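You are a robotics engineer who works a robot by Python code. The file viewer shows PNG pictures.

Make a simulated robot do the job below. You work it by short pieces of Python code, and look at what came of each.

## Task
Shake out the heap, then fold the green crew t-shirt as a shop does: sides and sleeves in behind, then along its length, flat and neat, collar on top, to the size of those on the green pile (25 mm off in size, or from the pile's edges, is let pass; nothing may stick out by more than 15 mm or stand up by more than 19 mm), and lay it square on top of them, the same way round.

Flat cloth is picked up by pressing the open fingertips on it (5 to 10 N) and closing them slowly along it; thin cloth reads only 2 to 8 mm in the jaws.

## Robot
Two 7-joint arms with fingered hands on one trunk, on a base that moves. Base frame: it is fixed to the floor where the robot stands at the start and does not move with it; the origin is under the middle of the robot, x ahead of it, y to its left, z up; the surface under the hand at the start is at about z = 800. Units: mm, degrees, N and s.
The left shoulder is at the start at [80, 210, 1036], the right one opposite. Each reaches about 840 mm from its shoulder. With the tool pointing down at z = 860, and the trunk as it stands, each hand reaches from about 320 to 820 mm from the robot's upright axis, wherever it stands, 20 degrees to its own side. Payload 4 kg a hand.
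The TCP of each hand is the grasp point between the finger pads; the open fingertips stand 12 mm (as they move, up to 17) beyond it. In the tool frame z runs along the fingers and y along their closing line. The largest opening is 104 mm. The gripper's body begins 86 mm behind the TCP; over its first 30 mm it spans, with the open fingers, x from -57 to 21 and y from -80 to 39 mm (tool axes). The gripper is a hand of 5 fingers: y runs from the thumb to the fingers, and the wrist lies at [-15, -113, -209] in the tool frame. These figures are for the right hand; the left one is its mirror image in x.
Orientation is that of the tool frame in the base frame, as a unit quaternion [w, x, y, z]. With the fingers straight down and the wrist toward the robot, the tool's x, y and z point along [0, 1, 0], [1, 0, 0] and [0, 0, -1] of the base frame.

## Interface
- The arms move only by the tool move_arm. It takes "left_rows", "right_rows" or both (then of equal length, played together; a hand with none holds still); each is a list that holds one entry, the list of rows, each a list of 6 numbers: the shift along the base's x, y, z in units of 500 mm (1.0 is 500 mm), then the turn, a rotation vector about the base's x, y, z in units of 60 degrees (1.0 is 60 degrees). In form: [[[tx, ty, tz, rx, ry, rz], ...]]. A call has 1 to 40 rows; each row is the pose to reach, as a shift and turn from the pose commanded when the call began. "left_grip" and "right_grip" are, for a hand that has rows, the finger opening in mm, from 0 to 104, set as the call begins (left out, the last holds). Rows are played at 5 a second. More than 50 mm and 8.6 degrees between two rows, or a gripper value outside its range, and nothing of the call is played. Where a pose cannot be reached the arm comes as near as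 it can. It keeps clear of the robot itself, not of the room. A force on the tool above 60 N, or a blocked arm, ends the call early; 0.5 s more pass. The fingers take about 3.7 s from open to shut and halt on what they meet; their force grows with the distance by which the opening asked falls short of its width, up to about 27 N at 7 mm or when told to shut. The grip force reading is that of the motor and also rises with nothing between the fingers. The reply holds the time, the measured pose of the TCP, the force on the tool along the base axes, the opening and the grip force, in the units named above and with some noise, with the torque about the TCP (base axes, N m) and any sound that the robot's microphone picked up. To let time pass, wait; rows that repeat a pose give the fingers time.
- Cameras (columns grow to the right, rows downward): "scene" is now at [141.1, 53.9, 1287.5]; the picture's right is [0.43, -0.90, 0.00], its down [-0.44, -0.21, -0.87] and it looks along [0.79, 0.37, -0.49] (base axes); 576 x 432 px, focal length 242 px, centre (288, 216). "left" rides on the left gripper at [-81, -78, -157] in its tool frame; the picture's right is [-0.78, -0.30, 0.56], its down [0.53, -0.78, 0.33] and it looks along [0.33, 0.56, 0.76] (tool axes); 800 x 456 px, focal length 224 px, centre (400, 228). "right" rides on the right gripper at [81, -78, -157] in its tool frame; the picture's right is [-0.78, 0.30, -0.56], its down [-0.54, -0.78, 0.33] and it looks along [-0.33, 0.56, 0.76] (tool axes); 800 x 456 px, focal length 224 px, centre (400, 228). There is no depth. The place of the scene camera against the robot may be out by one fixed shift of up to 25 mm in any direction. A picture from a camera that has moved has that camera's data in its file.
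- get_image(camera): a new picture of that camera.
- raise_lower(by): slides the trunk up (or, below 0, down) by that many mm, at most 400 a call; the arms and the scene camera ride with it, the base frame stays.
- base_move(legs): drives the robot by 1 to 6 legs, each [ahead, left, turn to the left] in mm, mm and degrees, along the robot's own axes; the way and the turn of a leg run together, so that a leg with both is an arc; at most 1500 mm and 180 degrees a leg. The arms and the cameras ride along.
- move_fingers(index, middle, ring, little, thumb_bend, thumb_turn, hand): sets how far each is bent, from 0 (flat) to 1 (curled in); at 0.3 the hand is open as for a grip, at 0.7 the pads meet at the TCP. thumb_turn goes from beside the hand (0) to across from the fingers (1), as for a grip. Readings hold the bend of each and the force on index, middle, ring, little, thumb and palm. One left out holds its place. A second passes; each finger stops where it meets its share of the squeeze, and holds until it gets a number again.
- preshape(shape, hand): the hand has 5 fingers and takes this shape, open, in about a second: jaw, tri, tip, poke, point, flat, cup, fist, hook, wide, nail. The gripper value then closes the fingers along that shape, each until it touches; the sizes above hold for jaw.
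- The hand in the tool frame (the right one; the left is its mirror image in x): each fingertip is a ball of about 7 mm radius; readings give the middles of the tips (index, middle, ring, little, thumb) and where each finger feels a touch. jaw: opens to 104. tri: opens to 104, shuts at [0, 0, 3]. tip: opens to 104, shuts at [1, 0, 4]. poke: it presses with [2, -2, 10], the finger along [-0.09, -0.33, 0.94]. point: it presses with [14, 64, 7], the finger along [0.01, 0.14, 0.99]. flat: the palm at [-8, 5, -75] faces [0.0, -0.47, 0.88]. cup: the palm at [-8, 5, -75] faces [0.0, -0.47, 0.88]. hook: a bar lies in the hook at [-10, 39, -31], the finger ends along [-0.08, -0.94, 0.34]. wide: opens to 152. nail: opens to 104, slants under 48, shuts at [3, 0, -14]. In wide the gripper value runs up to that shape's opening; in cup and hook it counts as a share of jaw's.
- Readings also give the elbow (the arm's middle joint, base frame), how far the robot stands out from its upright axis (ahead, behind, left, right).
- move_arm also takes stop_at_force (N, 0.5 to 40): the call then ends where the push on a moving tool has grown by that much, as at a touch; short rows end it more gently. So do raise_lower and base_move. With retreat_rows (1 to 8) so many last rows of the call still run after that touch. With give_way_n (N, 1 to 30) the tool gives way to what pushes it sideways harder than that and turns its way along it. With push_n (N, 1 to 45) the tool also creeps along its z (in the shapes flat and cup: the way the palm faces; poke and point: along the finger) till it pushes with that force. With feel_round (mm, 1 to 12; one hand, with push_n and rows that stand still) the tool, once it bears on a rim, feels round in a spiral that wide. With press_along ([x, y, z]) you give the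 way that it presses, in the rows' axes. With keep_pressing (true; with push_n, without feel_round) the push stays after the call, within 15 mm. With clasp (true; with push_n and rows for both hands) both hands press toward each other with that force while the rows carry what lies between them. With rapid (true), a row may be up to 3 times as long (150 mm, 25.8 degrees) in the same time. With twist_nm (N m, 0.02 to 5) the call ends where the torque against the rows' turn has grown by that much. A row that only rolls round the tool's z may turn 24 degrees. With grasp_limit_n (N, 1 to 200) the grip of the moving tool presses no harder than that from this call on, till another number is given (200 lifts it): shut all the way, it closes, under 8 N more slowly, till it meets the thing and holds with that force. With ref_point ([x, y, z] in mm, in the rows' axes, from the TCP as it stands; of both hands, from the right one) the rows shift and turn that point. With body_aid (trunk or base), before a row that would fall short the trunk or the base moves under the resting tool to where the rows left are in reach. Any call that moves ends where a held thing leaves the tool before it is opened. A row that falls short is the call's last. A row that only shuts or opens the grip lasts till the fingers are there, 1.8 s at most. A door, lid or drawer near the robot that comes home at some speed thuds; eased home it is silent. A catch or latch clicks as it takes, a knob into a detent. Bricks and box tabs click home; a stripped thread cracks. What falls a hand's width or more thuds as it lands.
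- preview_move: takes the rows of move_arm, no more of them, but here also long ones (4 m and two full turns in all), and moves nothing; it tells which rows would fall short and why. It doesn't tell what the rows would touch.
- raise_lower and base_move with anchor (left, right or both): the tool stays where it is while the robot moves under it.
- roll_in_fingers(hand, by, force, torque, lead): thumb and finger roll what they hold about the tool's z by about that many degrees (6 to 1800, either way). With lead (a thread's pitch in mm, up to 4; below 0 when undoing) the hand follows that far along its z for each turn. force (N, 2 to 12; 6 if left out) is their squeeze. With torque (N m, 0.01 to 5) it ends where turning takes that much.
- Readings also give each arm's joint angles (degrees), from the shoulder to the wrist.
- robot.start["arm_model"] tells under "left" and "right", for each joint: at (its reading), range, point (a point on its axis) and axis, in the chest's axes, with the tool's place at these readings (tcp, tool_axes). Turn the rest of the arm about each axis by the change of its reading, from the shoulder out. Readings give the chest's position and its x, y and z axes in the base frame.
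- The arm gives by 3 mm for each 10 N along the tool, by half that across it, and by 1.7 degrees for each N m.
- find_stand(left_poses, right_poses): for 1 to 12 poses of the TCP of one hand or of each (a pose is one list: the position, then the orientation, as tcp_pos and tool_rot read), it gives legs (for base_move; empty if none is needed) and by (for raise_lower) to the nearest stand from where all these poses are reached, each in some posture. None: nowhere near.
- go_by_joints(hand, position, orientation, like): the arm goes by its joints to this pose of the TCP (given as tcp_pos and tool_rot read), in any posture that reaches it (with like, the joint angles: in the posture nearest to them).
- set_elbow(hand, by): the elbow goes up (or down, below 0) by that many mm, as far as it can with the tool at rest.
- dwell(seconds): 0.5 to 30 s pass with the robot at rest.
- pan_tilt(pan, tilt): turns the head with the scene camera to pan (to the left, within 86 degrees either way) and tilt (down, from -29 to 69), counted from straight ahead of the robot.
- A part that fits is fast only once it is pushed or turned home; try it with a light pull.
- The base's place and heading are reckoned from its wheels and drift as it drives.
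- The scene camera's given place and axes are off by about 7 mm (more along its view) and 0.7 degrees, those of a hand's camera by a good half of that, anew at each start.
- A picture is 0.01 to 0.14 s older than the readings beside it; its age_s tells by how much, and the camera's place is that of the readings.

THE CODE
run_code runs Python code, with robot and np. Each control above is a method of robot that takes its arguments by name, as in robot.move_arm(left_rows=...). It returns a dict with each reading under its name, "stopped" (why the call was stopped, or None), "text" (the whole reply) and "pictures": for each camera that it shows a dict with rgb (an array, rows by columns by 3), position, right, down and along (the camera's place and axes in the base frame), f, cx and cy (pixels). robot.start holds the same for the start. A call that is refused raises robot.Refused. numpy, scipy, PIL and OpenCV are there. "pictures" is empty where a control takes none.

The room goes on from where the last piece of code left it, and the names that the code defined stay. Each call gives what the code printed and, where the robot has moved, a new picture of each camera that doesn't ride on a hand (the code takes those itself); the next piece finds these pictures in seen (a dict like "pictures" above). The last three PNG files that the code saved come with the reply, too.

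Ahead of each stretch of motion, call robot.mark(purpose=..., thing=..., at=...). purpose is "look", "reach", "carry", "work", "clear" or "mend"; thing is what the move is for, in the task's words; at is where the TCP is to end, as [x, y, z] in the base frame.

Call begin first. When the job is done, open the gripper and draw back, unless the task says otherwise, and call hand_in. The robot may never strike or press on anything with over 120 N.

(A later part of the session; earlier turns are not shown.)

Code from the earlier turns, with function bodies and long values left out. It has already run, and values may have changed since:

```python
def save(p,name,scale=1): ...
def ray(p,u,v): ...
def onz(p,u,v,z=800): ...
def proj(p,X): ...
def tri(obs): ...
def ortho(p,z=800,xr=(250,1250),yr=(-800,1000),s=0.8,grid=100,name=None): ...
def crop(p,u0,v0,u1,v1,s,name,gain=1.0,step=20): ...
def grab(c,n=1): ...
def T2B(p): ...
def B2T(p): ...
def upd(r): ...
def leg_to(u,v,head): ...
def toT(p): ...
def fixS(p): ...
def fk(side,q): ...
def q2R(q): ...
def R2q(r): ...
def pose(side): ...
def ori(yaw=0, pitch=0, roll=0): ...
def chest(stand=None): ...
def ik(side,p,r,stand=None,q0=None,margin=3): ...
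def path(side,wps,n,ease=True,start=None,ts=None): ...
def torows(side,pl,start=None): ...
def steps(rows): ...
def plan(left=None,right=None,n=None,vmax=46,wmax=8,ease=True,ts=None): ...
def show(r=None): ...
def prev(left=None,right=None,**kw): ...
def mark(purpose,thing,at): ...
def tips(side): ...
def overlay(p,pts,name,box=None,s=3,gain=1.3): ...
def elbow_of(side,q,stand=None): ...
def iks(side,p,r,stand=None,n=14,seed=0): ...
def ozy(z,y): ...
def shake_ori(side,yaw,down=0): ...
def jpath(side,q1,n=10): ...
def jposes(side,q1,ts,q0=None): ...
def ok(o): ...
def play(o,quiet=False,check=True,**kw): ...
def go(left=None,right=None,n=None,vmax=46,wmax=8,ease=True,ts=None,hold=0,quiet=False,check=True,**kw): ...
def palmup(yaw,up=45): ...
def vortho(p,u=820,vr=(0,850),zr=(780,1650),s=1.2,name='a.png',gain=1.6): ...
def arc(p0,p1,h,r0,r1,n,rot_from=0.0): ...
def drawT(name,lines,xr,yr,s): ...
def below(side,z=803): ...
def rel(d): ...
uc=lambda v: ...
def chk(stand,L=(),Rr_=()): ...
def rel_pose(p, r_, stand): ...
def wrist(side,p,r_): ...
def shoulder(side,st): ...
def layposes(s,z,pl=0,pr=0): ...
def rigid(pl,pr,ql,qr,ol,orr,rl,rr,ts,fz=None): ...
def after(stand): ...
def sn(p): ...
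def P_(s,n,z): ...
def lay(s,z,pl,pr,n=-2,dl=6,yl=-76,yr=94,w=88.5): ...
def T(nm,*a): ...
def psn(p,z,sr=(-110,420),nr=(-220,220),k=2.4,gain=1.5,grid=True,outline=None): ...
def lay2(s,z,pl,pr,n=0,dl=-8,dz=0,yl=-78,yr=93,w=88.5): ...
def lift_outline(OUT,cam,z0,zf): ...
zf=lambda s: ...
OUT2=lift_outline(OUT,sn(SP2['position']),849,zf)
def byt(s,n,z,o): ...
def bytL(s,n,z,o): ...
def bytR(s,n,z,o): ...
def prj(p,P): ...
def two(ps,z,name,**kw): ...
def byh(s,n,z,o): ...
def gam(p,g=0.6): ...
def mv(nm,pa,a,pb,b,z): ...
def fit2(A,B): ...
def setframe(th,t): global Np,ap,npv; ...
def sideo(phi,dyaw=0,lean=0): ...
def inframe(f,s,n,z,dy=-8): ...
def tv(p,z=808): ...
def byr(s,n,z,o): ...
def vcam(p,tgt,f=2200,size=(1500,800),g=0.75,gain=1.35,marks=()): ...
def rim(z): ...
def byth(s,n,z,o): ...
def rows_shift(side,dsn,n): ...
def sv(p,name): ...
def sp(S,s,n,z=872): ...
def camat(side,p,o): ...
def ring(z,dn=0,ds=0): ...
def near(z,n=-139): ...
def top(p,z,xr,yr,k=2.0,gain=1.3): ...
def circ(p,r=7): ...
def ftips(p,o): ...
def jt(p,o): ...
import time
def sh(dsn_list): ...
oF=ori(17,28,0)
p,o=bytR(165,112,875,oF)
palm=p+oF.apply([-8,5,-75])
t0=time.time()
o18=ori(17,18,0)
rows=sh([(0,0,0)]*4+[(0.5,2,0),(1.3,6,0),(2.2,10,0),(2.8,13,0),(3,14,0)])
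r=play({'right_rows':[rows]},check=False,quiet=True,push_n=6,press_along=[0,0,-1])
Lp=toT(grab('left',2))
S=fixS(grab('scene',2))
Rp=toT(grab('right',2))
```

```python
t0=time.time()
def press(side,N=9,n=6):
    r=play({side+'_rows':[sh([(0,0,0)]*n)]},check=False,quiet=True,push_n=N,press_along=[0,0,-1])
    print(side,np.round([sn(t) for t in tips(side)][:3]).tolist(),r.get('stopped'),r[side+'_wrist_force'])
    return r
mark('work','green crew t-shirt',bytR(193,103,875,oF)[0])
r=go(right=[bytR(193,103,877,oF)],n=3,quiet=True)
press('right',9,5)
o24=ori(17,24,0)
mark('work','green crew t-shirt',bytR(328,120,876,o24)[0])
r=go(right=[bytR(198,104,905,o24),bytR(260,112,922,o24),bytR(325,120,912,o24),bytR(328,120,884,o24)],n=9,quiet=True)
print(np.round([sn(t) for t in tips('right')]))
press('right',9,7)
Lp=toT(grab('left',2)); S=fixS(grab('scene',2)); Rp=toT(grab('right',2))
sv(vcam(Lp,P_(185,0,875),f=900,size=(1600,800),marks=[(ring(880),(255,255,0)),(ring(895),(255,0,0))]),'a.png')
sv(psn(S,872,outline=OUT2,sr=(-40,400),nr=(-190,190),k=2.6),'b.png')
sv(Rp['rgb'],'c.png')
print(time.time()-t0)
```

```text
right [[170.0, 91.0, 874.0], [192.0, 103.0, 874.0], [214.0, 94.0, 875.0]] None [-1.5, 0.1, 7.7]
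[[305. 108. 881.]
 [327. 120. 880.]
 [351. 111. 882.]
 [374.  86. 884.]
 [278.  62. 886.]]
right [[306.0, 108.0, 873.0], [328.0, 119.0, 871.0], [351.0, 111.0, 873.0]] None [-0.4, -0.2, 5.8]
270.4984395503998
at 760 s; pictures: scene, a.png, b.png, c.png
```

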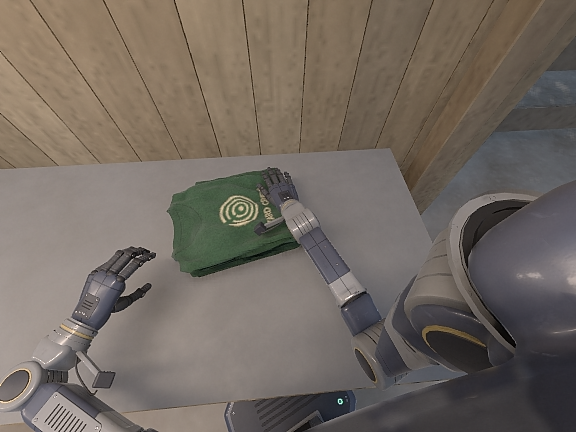

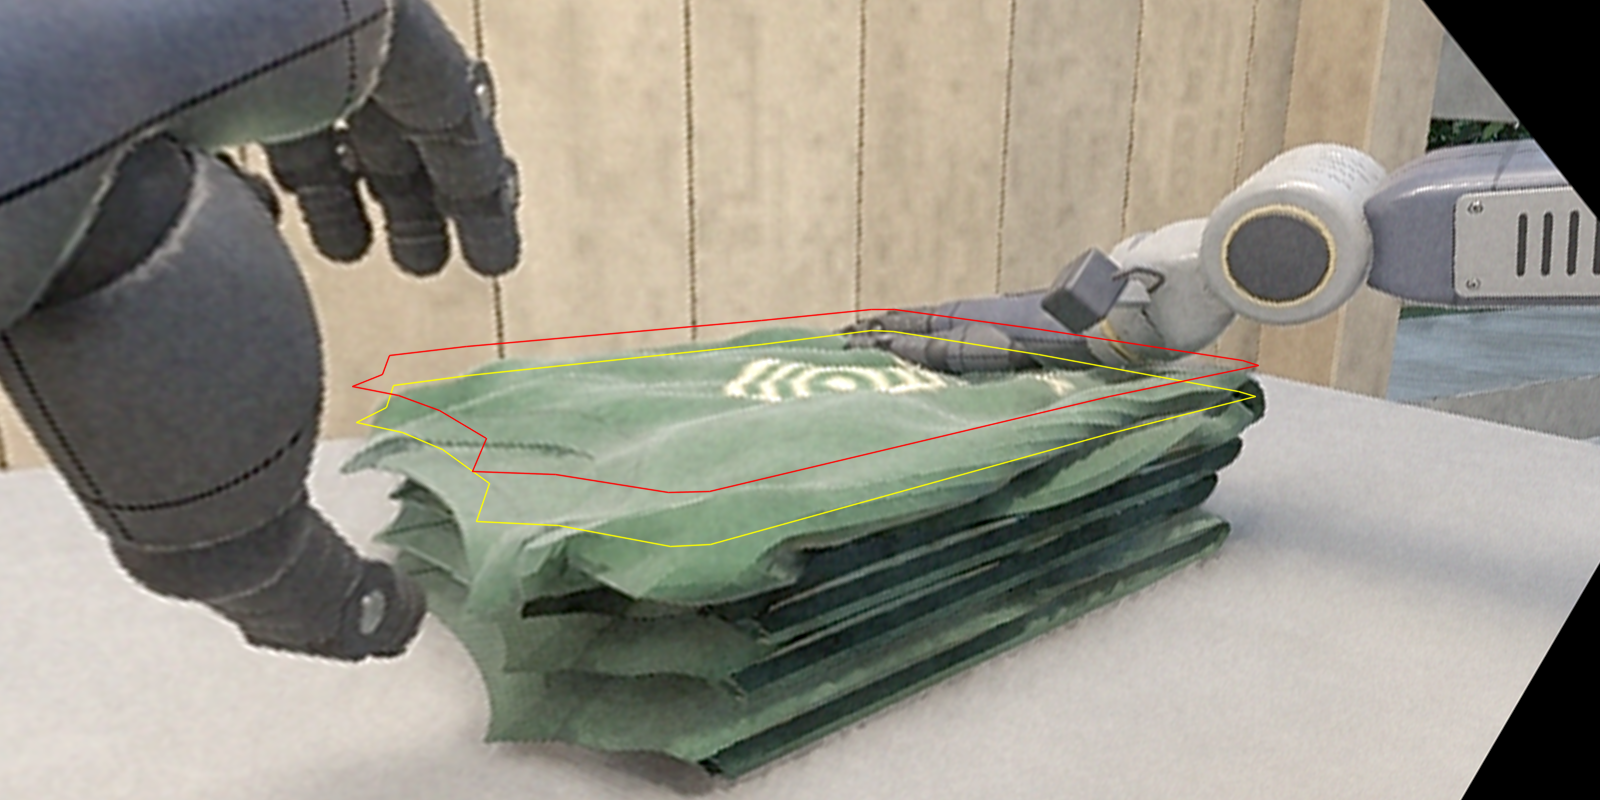

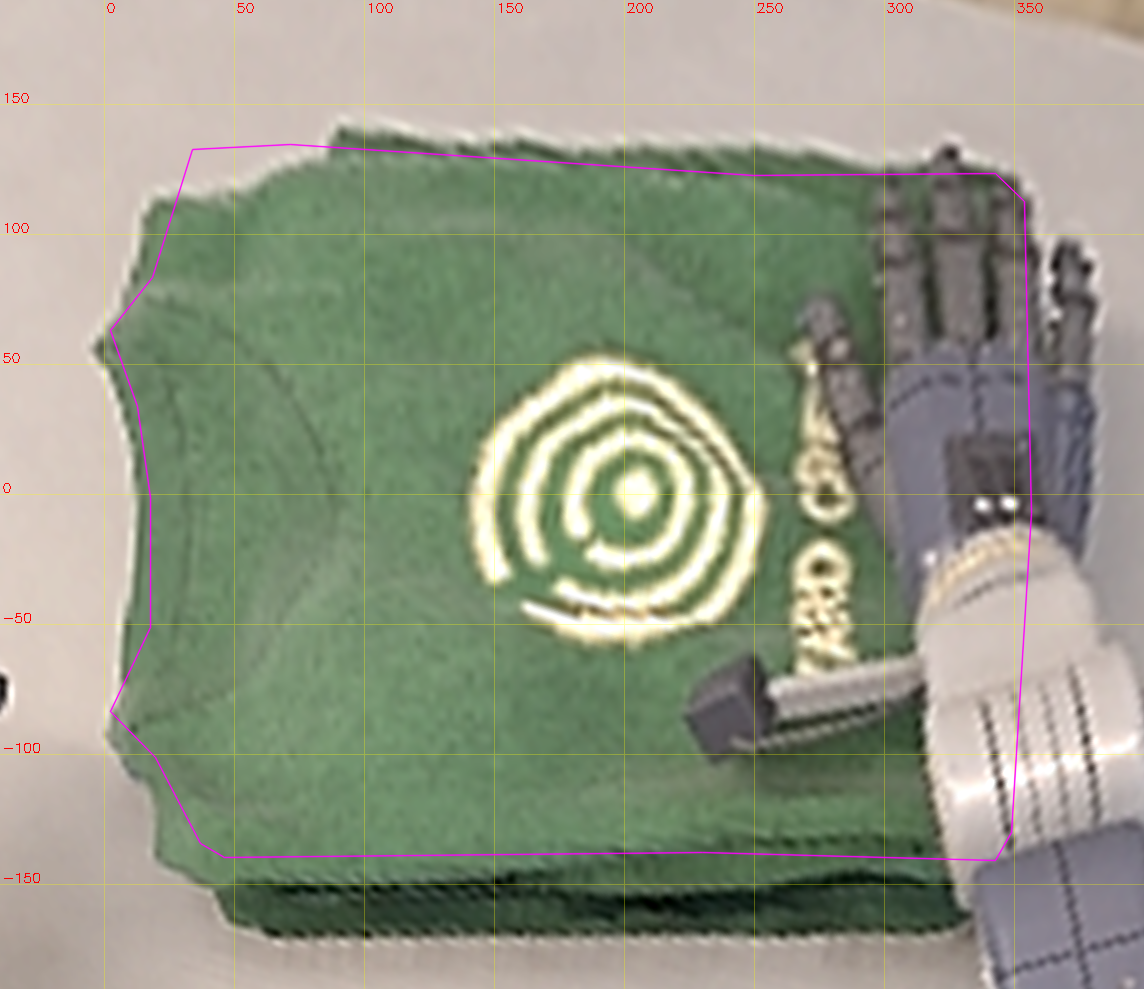

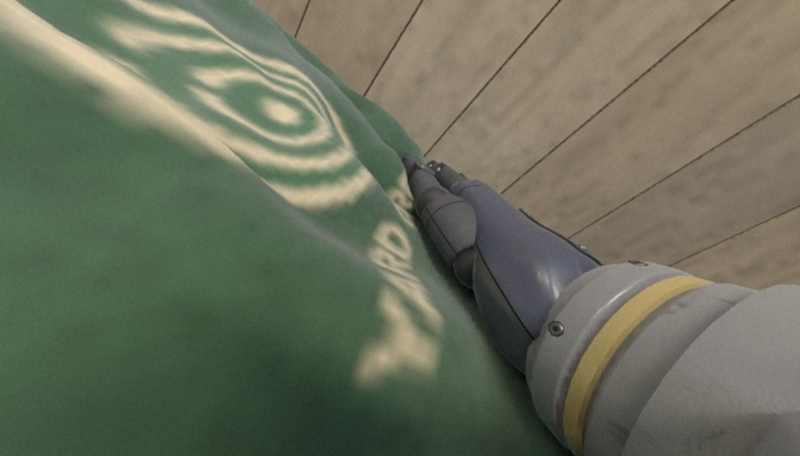

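```python
t0=time.time()
o20=ori(17,20,0)
mark('work','green crew t-shirt',bytR(92,101,874,o20)[0])
r=go(right=[bytR(326,119,900,o24),bytR(220,105,922,o20),bytR(105,87,910,o20),bytR(92,85,882,o20)],left=[(P_(-115,-165,915),ori(-35,52,0))],n=10,quiet=True)
rows=sh([(0,0,0)]*3+[(0,2,0),(0,6,0),(0,11,0),(0,15,0),(0,16,0)])
r=play({'right_rows':[rows]},check=False,quiet=True,push_n=8,press_along=[0,0,-1])
print(np.round([sn(t) for t in tips('right')]),r.get('stopped'),r['right_wrist_force'])
Lp=toT(grab('left',1)); S=fixS(grab('scene',1))
sv(vcam(Lp,P_(185,0,875),f=1100,size=(1600,800),marks=[(ring(880),(255,255,0)),(ring(895),(255,0,0))]),'a.png')
sv(psn(S,872,outline=OUT2,sr=(-40,400),nr=(-190,190),k=2.6),'b.png')
print(time.time()-t0)
```

```text
[[ 68.  88. 872.]
 [ 90. 101. 873.]
 [114.  91. 873.]
 [136.  66. 877.]
 [ 43.  42. 879.]] None [-4.3, -0.3, 3.8]
163.90089178085327
at 766 s; pictures: scene, a.png, b.png
```

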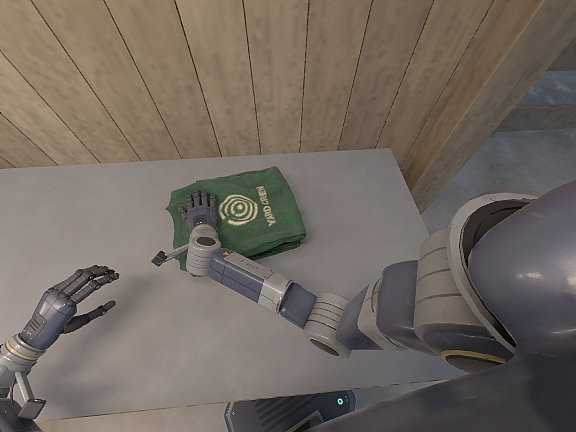

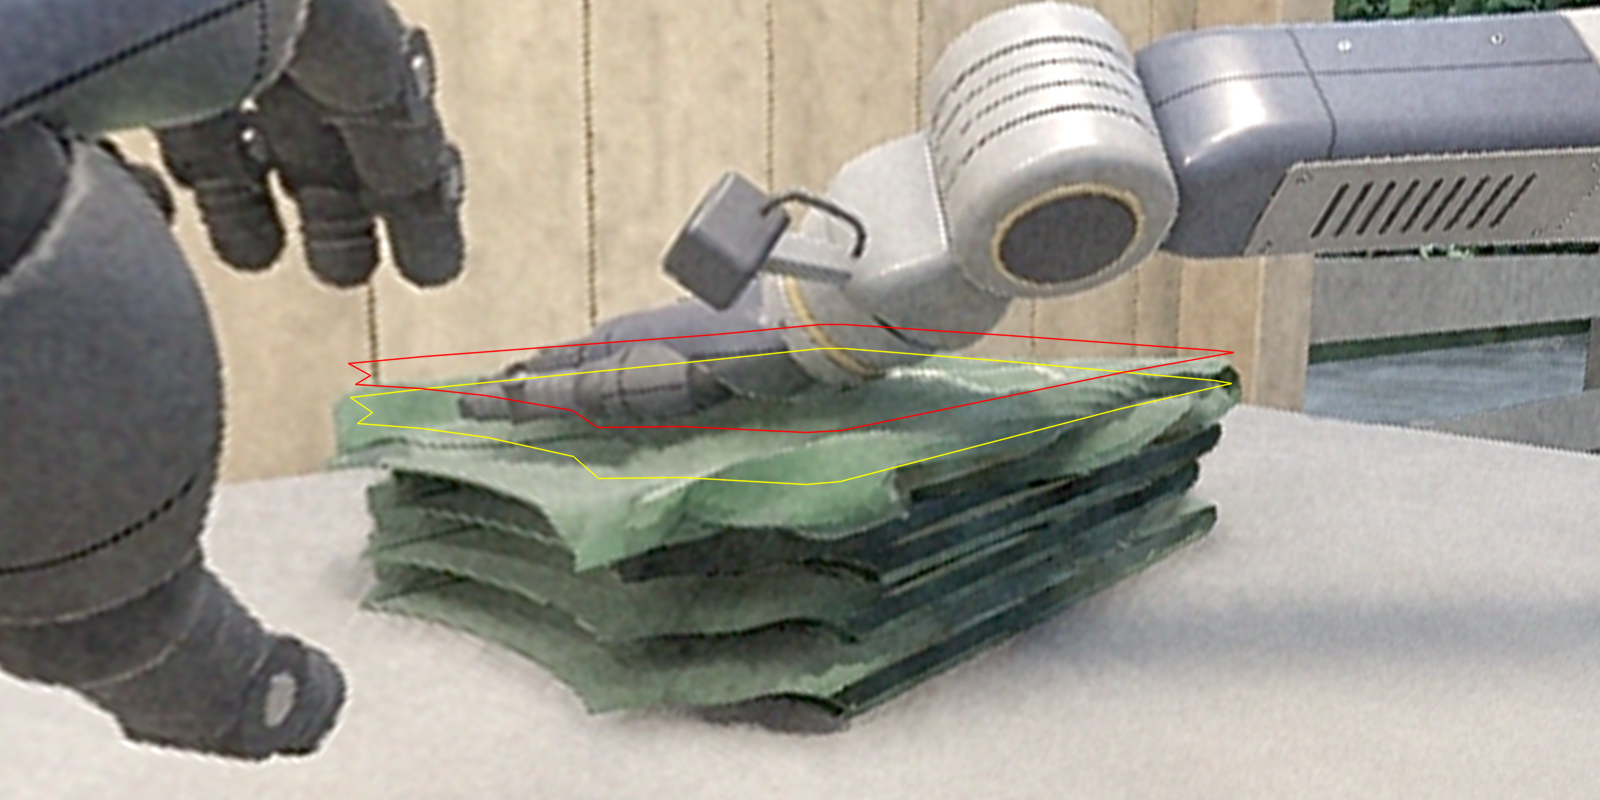

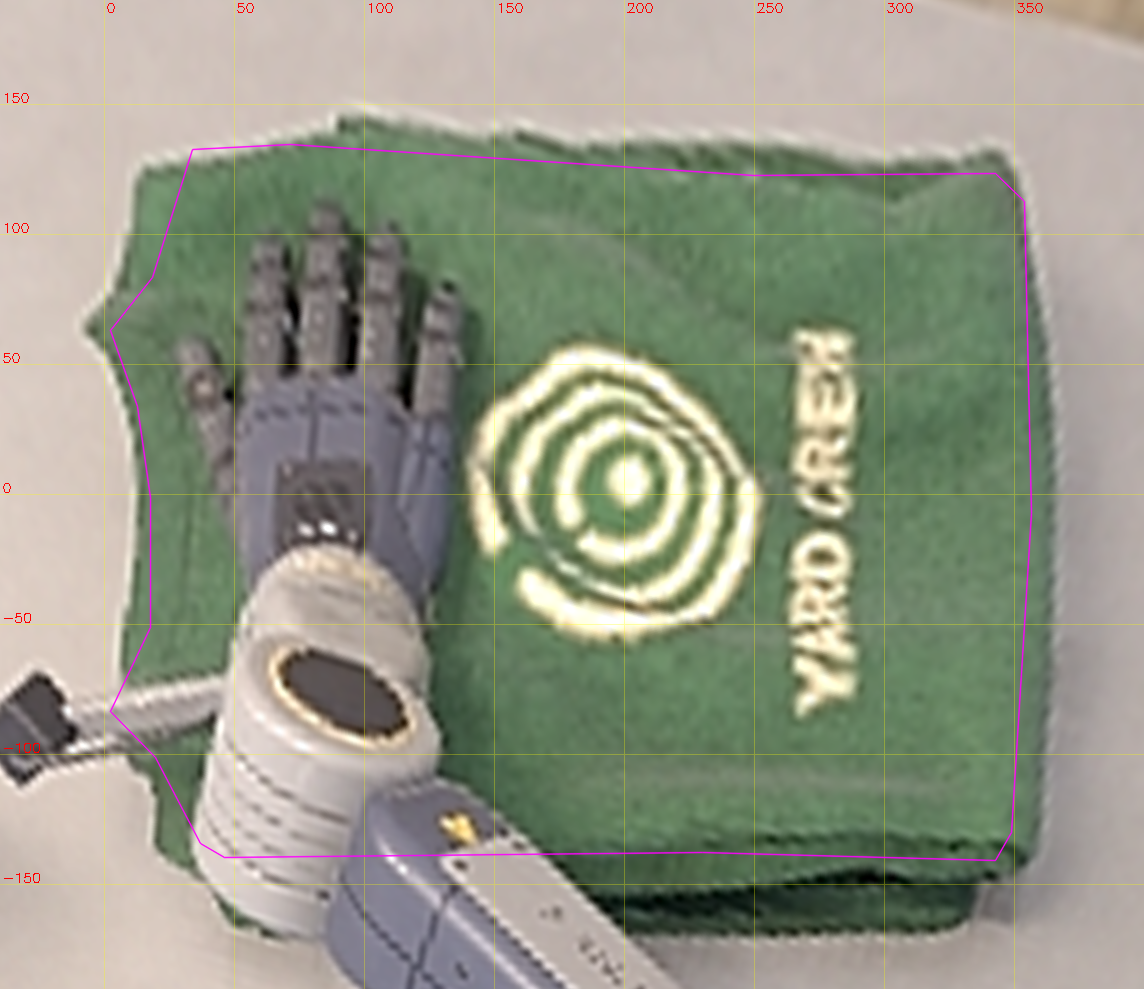

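```python
t0=time.time()
o26=ori(17,26,0)
mark('work','green crew t-shirt',bytR(88,-36,874,o26)[0])
r=go(right=[bytR(90,100,895,o20),bytR(90,30,915,o24),bytR(88,-43,905,o26),bytR(88,-45,881,o26)],n=8,quiet=True)
rows=sh([(0,0,0)]*3+[(0,2,0),(1,5,0),(2,8,0),(2,10,0),(2,10,0)])
r=play({'right_rows':[rows]},check=False,quiet=True,push_n=9,press_along=[0,0,-1])
print(np.round([sn(t) for t in tips('right')]),r.get('stopped'),r['right_wrist_force'])
mark('work','green crew t-shirt',bytR(200,-15,874,o26)[0])
r=go(right=[bytR(92,-35,898,o26),bytR(145,-25,918,o26),bytR(197,-15,908,o26),bytR(200,-15,882,o26)],n=7,quiet=True)
press('right',9,5)
Lp=toT(grab('left',1)); S=fixS(grab('scene',1))
sv(vcam(Lp,P_(185,0,875),f=1100,size=(1600,800),marks=[(ring(880),(255,255,0)),(ring(895),(255,0,0))]),'a.png')
sv(psn(S,872,outline=OUT2,sr=(-40,400),nr=(-190,190),k=2.6),'b.png')
print(time.time()-t0)
```

```text
[[ 68. -48. 871.]
 [ 90. -36. 873.]
 [113. -44. 872.]
 [136. -68. 874.]
 [ 42. -93. 874.]] None [-3.8, 0.1, 7.5]
right [[178.0, -26.0, 874.0], [200.0, -14.0, 874.0], [221.0, -22.0, 875.0]] None [-0.4, 0.4, 6.9]
334.76993775367737
at 775 s; pictures: scene, a.png, b.png
```

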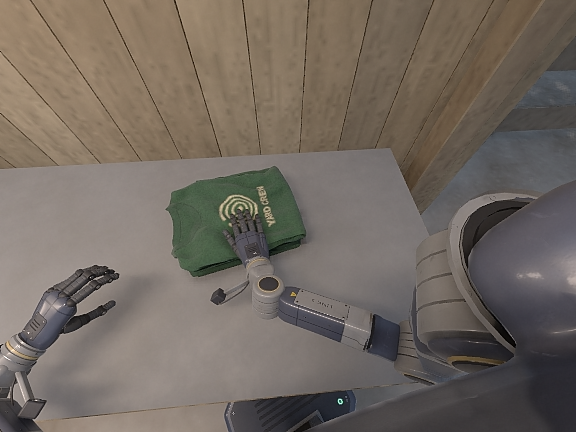

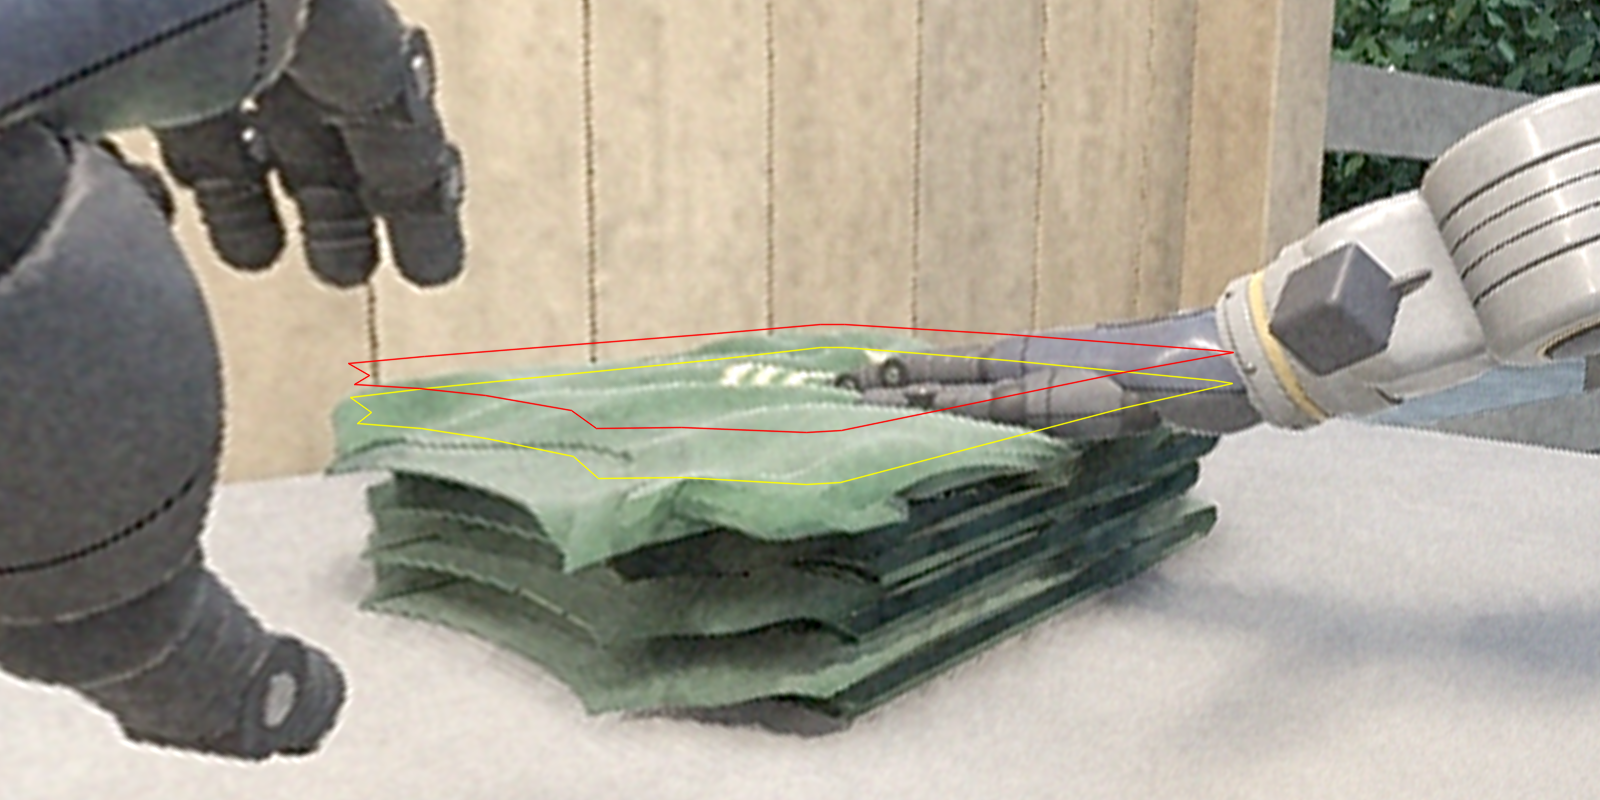

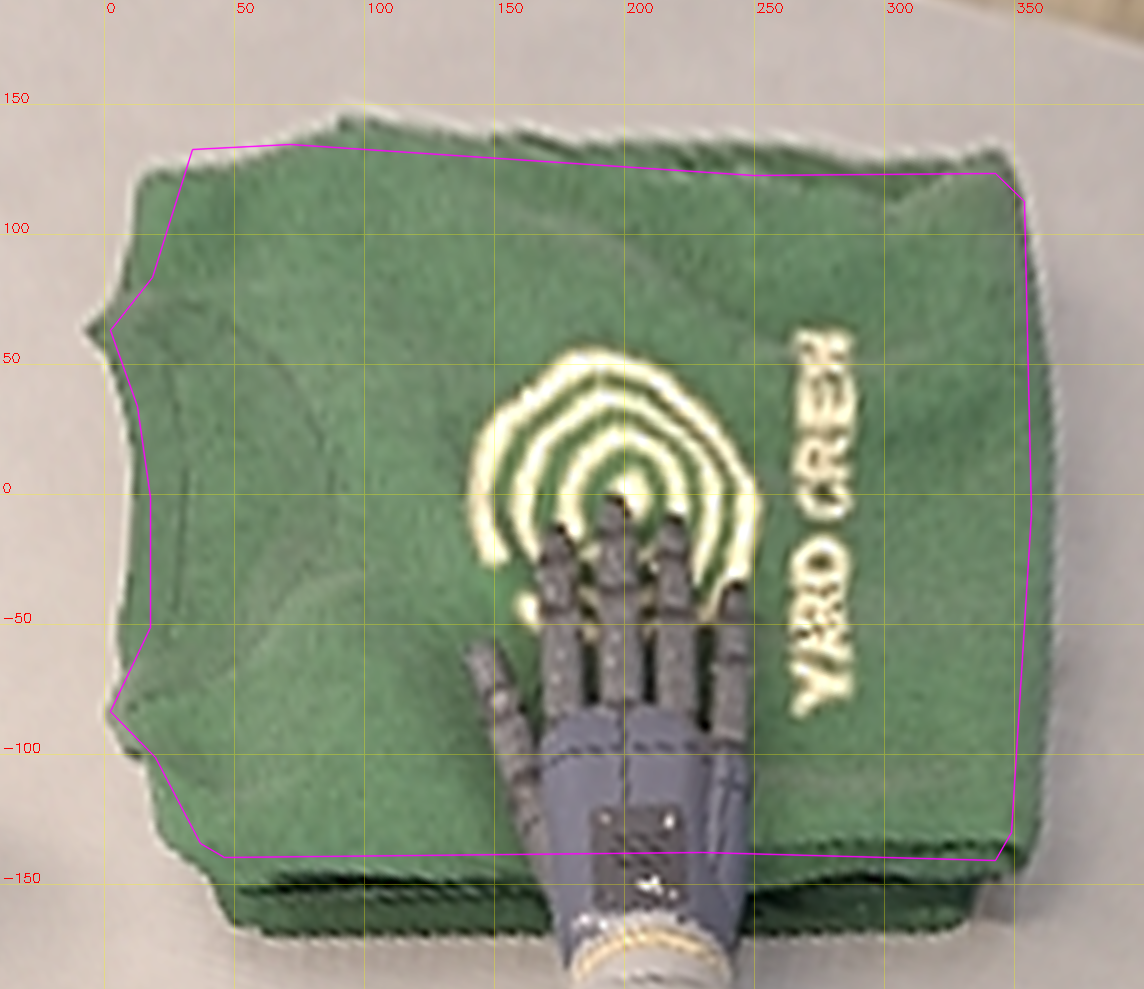

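```python
t0=time.time()
mark('work','green crew t-shirt',bytR(328,-42,874,o26)[0])
r=go(right=[bytR(203,-15,898,o26),bytR(262,-28,918,o26),bytR(325,-42,910,o26),bytR(328,-42,882,o26)],n=7,quiet=True)
press('right',10,5)
oV=ori(17,5,0)
mark('clear','green crew t-shirt',P_(300,-50,960))
r=go(right=[bytR(328,-42,905,o26),(P_(300,-50,960),oV)],n=7,quiet=True)
Lp=toT(grab('left',1)); S=fixS(grab('scene',1)); Rp=toT(grab('right',1))
print(np.round(sn(Rp['position'])))
sv(vcam(Lp,P_(185,0,875),f=1100,size=(1600,800),marks=[(ring(880),(255,255,0)),(ring(895),(255,0,0))]),'a.png')
sv(psn(S,872,outline=OUT2,sr=(-40,400),nr=(-190,190),k=2.6),'b.png')
sv(psn(Rp,870,outline=OUT2,sr=(-40,400),nr=(-190,190),k=2.6),'c.png')
print(time.time()-t0)
```

```text
right [[306.0, -53.0, 874.0], [328.0, -42.0, 872.0], [350.0, -51.0, 874.0]] None [-1.9, -0.4, 2.6]
[ 221. -145. 1109.]
173.9239113330841
at 781 s; pictures: scene, a.png, b.png, c.png
```

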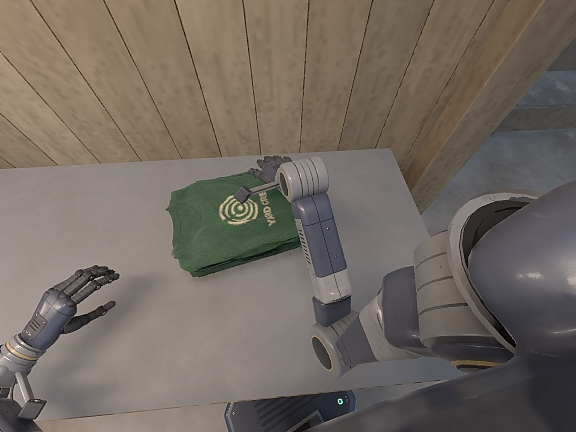

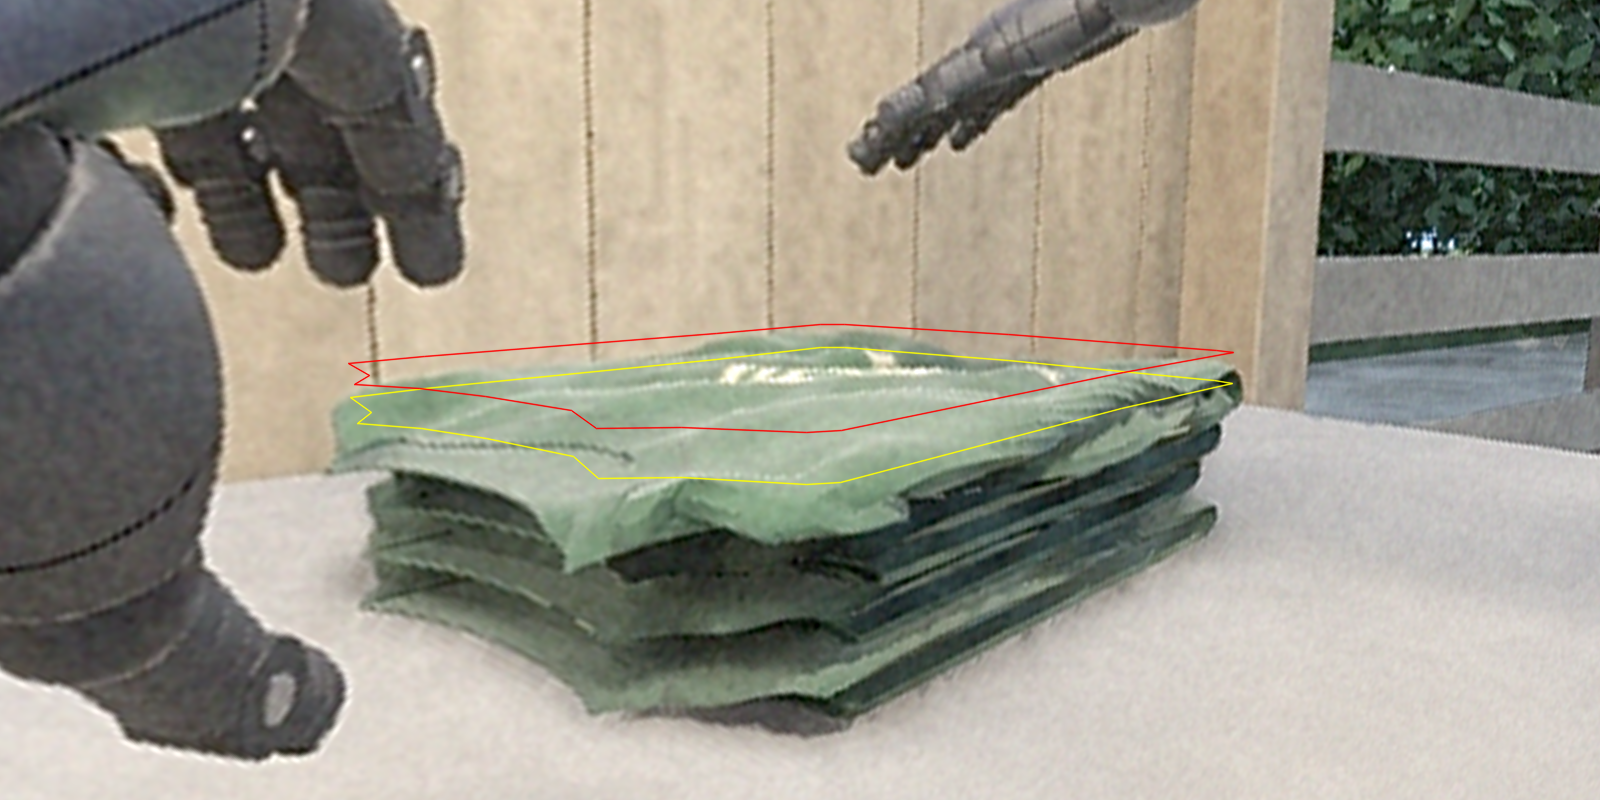

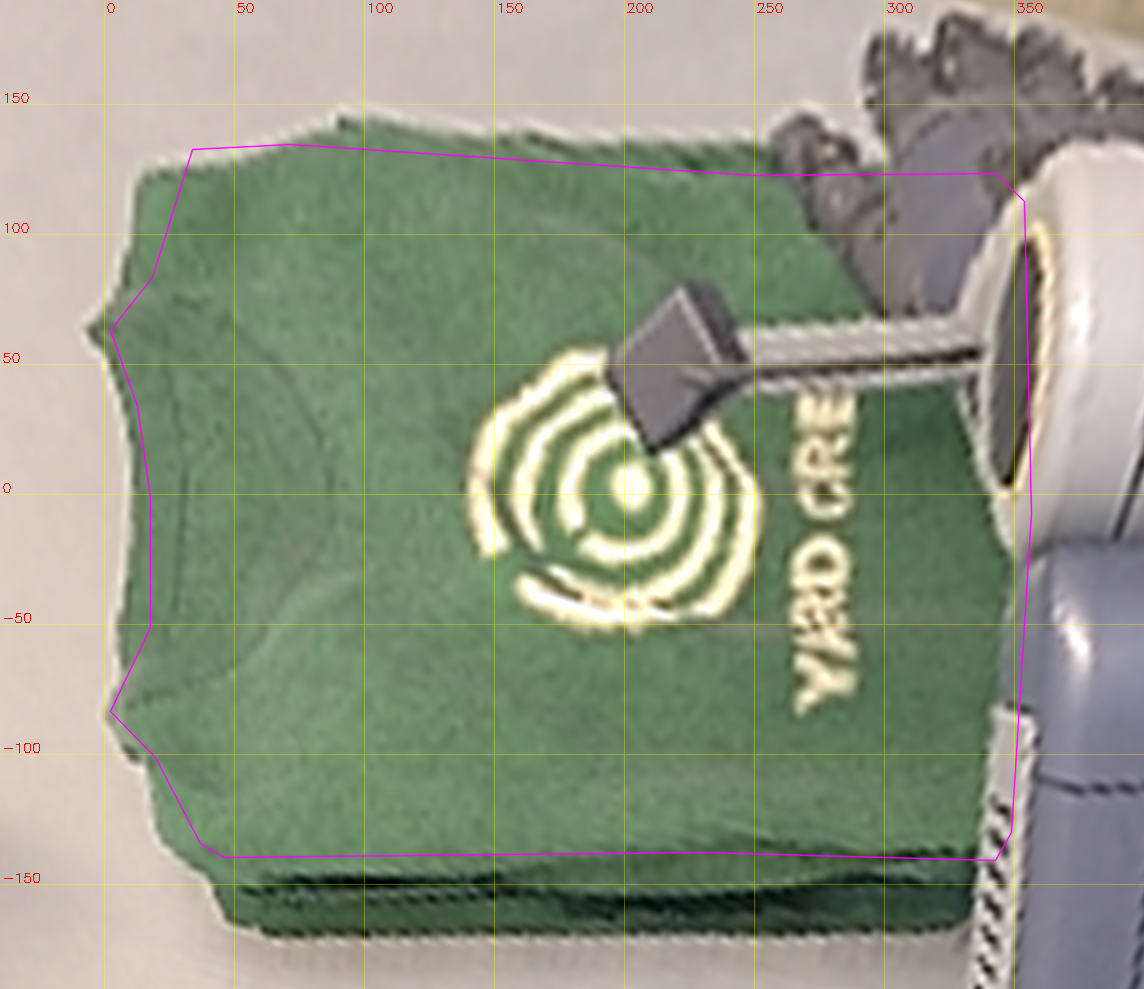

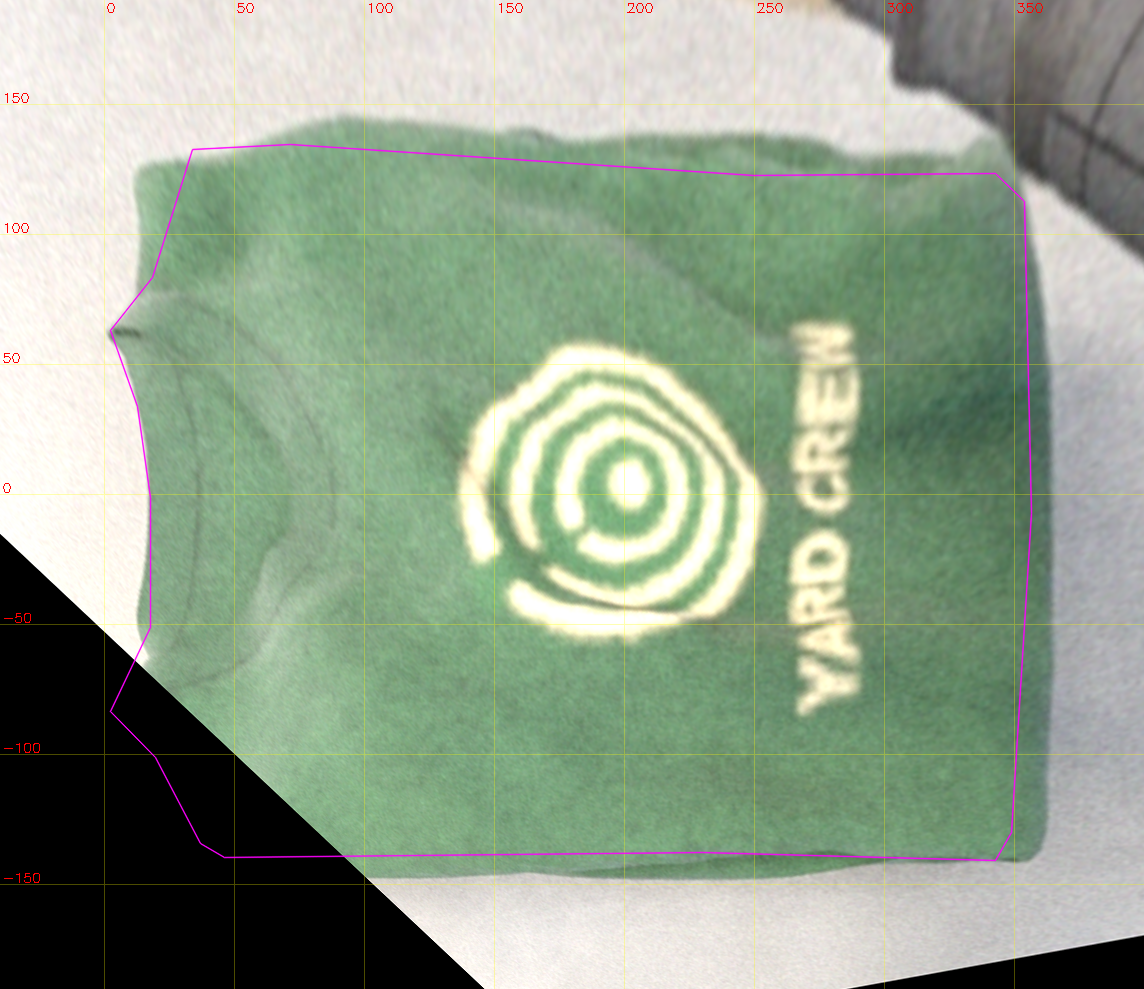

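```python
import cv2
c=np.array(Lp['position']); print(sn(c))
img=Lp['rgb'].astype(float)
def green(P):
    u,v=prj(Lp,P)[:2]
    px=cv2.getRectSubPix(Lp['rgb'].astype(np.float32),(1,1),(float(u),float(v)))[0,0]
    return px[1]-px[0]
for s,n in [(100,130),(150,110),(200,95),(225,78),(250,62),(280,60),(310,60),(340,65),(350,100),(340,128),(350,0),(350,-60),(350,-100),(350,-130)]:
    zs=np.arange(915,870,-1.0); g=np.array([green(P_(s,n,z)) for z in zs])
    thr=(g[:5].mean()+g[-4:].mean())/2
    print((s,n),'top bound',zs[np.argmax(g>thr)],np.round([g[:5].mean(),g[-4:].mean()]))
```

```text
[-193.5 -337.5  949.3]
(100, 130) top bound 888.0 [-14.  14.]
(150, 110) top bound 889.0 [-13.  11.]
(200, 95) top bound 891.0 [-12.  11.]
(225, 78) top bound 900.0 [-12.  11.]
(250, 62) top bound 903.0 [-12.   3.]
(280, 60) top bound 899.0 [-14.  10.]
(310, 60) top bound 899.0 [-13.   8.]
(340, 65) top bound 896.0 [-12.  -2.]
(350, 100) top bound 893.0 [-13.  14.]
(340, 128) top bound 892.0 [-14.  11.]
(350, 0) top bound 882.0 [-11.  10.]
(350, -60) top bound 885.0 [-14.  10.]
(350, -100) top bound 890.0 [-12.   8.]
(350, -130) top bound 890.0 [-15.  10.]
at 781 s; pictures: none, as the robot has not moved
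```

```python
t0=time.time()
o21=ori(17,21,0)
mark('work','green crew t-shirt',bytR(268,103,874,o21)[0])
r=go(right=[bytR(272,90,915,ori(17,17,0)),bytR(268,92,881,o21)],n=6,quiet=True)
rows=sh([(0,0,0)]*3+[(0,2,0),(0,6,0),(0,10,0),(0,11,0),(0,11,0)])
r=play({'right_rows':[rows]},check=False,quiet=True,push_n=10,press_along=[0,0,-1])
print(np.round([sn(t) for t in tips('right')]),r.get('stopped'),r['right_wrist_force'])
mark('clear','green crew t-shirt',P_(400,-90,975))
r=go(right=[bytR(268,102,902,o21),(P_(320,-30,925),ori(17,10,0)),(P_(400,-90,975),oV)],n=8,quiet=True)
Lp=toT(grab('left',1)); S=fixS(seen['scene']); Rp=toT(grab('right',1))
sv(vcam(Lp,P_(185,0,875),f=1100,size=(1600,800),marks=[(ring(880),(255,255,0)),(ring(895),(255,0,0))]),'a.png')
sv(psn(Rp,870,outline=OUT2,sr=(-40,400),nr=(-190,190),k=2.6),'c.png')
for s,n in [(100,130),(150,110),(200,95),(225,78),(250,62),(280,60),(310,60),(340,65),(350,100),(340,128),(350,0),(350,-60),(350,-100),(350,-130)]:
    zs=np.arange(915,870,-1.0); g=np.array([green(P_(s,n,z)) for z in zs])
    thr=(g[:5].mean()+g[-4:].mean())/2
    print((s,n),zs[np.argmax(g>thr)],end='; ')
print(time.time()-t0)
```

```text
[[245.  90. 872.]
 [266. 103. 871.]
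 [290.  93. 874.]
 [313.  69. 874.]
 [218.  45. 878.]] None [-3.5, -1.7, 4.8]
(100, 130) 887.0; (150, 110) 890.0; (200, 95) 892.0; (225, 78) 892.0; (250, 62) 896.0; (280, 60) 900.0; (310, 60) 900.0; (340, 65) 896.0; (350, 100) 894.0; (340, 128) 888.0; (350, 0) 883.0; (350, -60) 885.0; (350, -100) 890.0; (350, -130) 889.0; 130.4541141986847
at 788 s; pictures: scene, a.png, c.png
```

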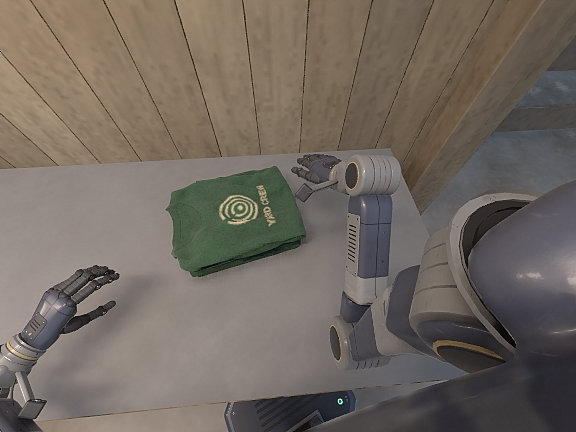

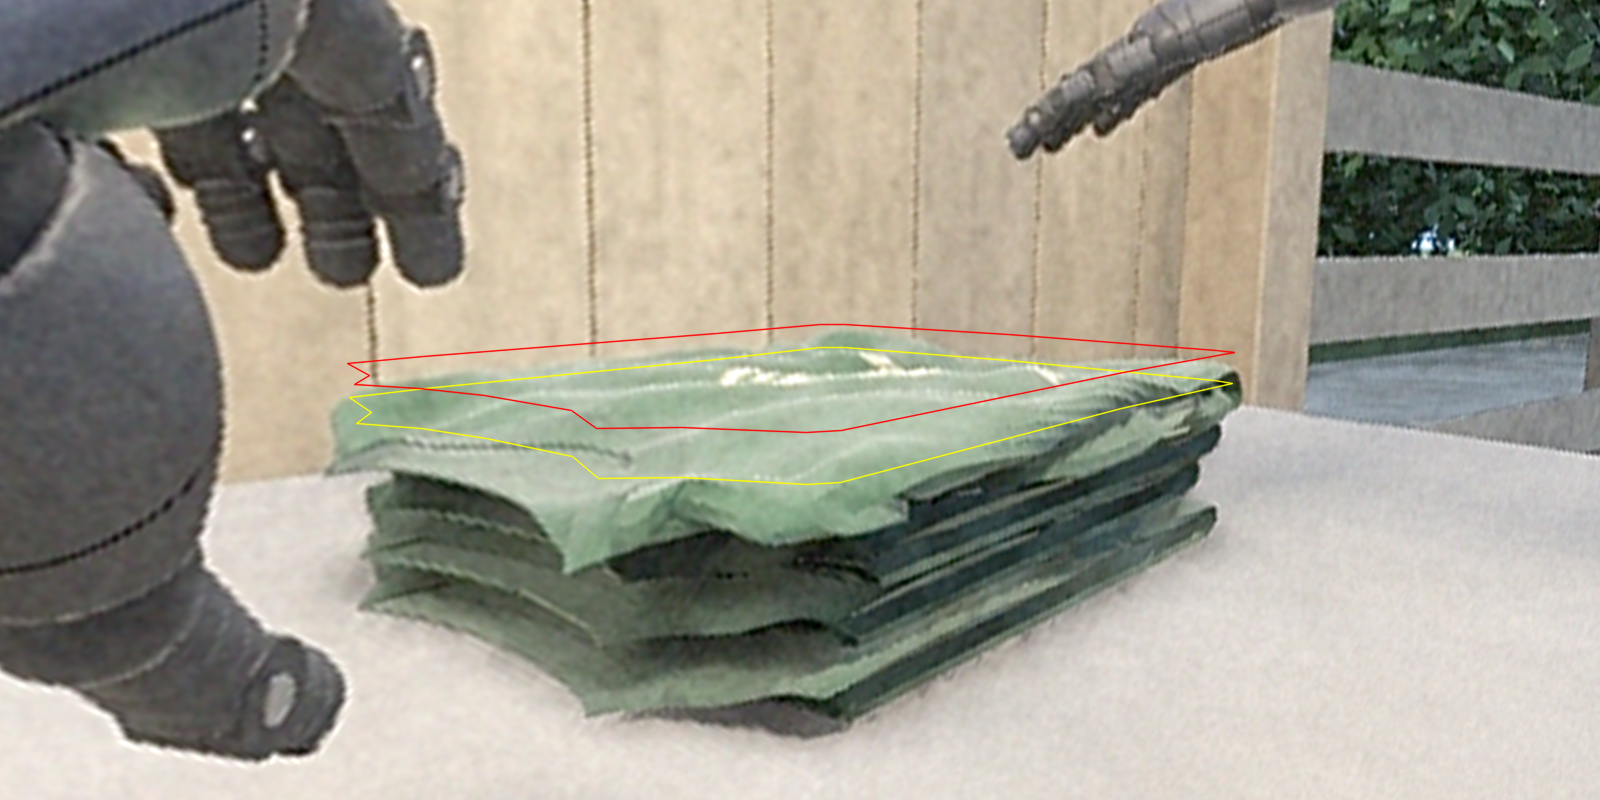

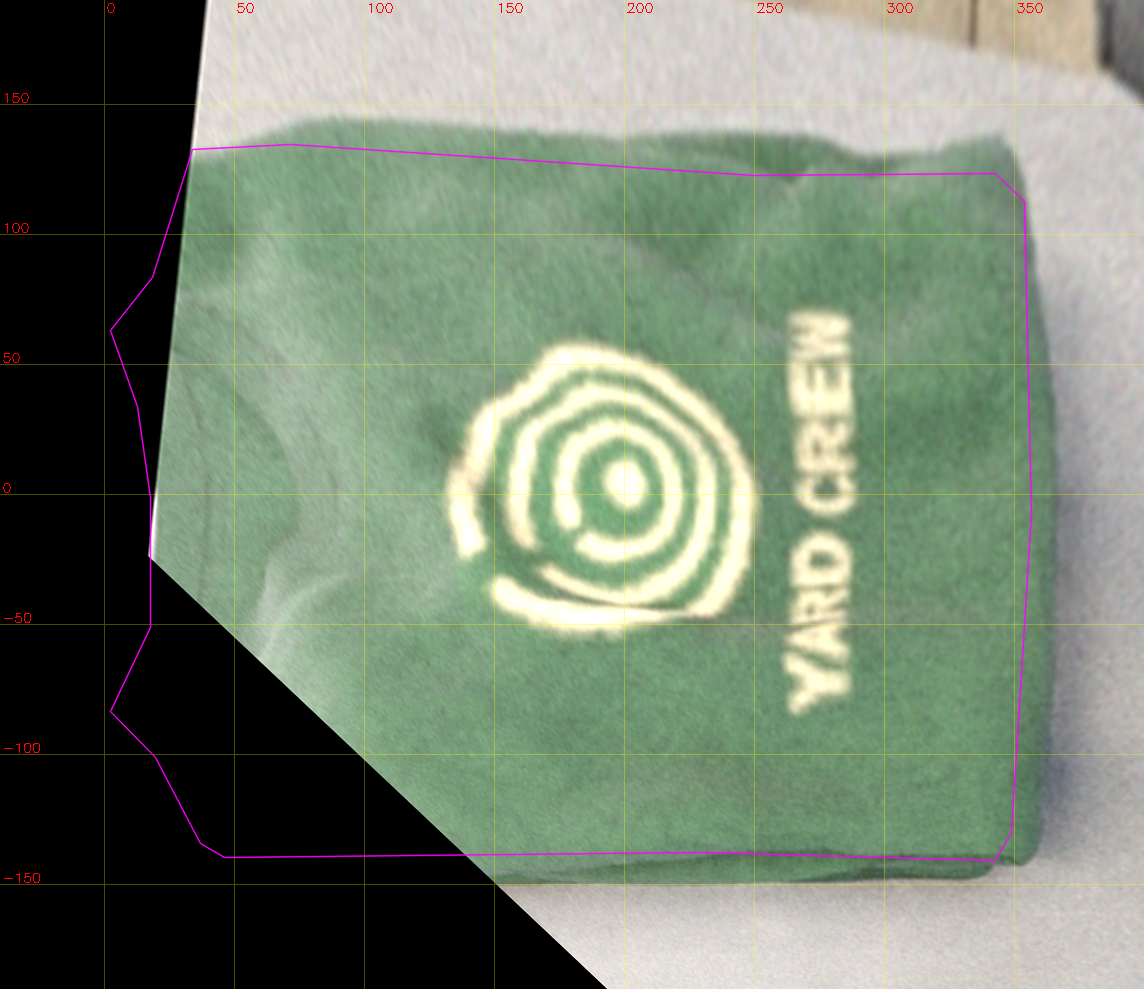

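```python
t0=time.time()
o27=ori(17,27,0)
mark('work','green crew t-shirt',bytR(339,116,872,o27)[0])
r=go(right=[bytR(345,112,915,ori(17,21,0)),bytR(339,116,879,o27)],n=6,quiet=True)
press('right',16,8)
mark('clear','green crew t-shirt',P_(430,-120,985))
r=go(right=[bytR(339,115,902,o27),(P_(365,-30,920),ori(17,14,0)),(P_(430,-120,985),oV)],left=[(P_(-150,-185,925),ori(-35,52,0))],n=8,quiet=True,left_grip=104)
Lp=toT(grab('left',1)); S=fixS(seen['scene'])
sv(vcam(Lp,P_(185,0,875),f=1200,size=(1600,800),marks=[(ring(880),(255,255,0)),(ring(895),(255,0,0))]),'a.png')
sv(psn(S,872,outline=OUT2,sr=(-40,400),nr=(-190,190),k=2.6),'b.png')
for s,n in [(100,130),(150,110),(200,95),(225,78),(250,62),(280,60),(310,60),(340,65),(350,100),(340,128),(350,0),(350,-60),(350,-100),(350,-130)]:
    zs=np.arange(915,870,-1.0); g=np.array([green(P_(s,n,z)) for z in zs])
    thr=(g[:5].mean()+g[-4:].mean())/2
    print((s,n),zs[np.argmax(g>thr)],end='; ')
print(time.time()-t0)
```

```text
right [[316.0, 104.0, 870.0], [338.0, 115.0, 870.0], [359.0, 107.0, 869.0]] None [0.5, -1.7, 16.8]
(100, 130) 887.0; (150, 110) 892.0; (200, 95) 893.0; (225, 78) 894.0; (250, 62) 902.0; (280, 60) 898.0; (310, 60) 897.0; (340, 65) 894.0; (350, 100) 891.0; (340, 128) 890.0; (350, 0) 883.0; (350, -60) 884.0; (350, -100) 887.0; (350, -130) 889.0; 117.52880001068115
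at 794 s; pictures: scene, a.png, b.png
```

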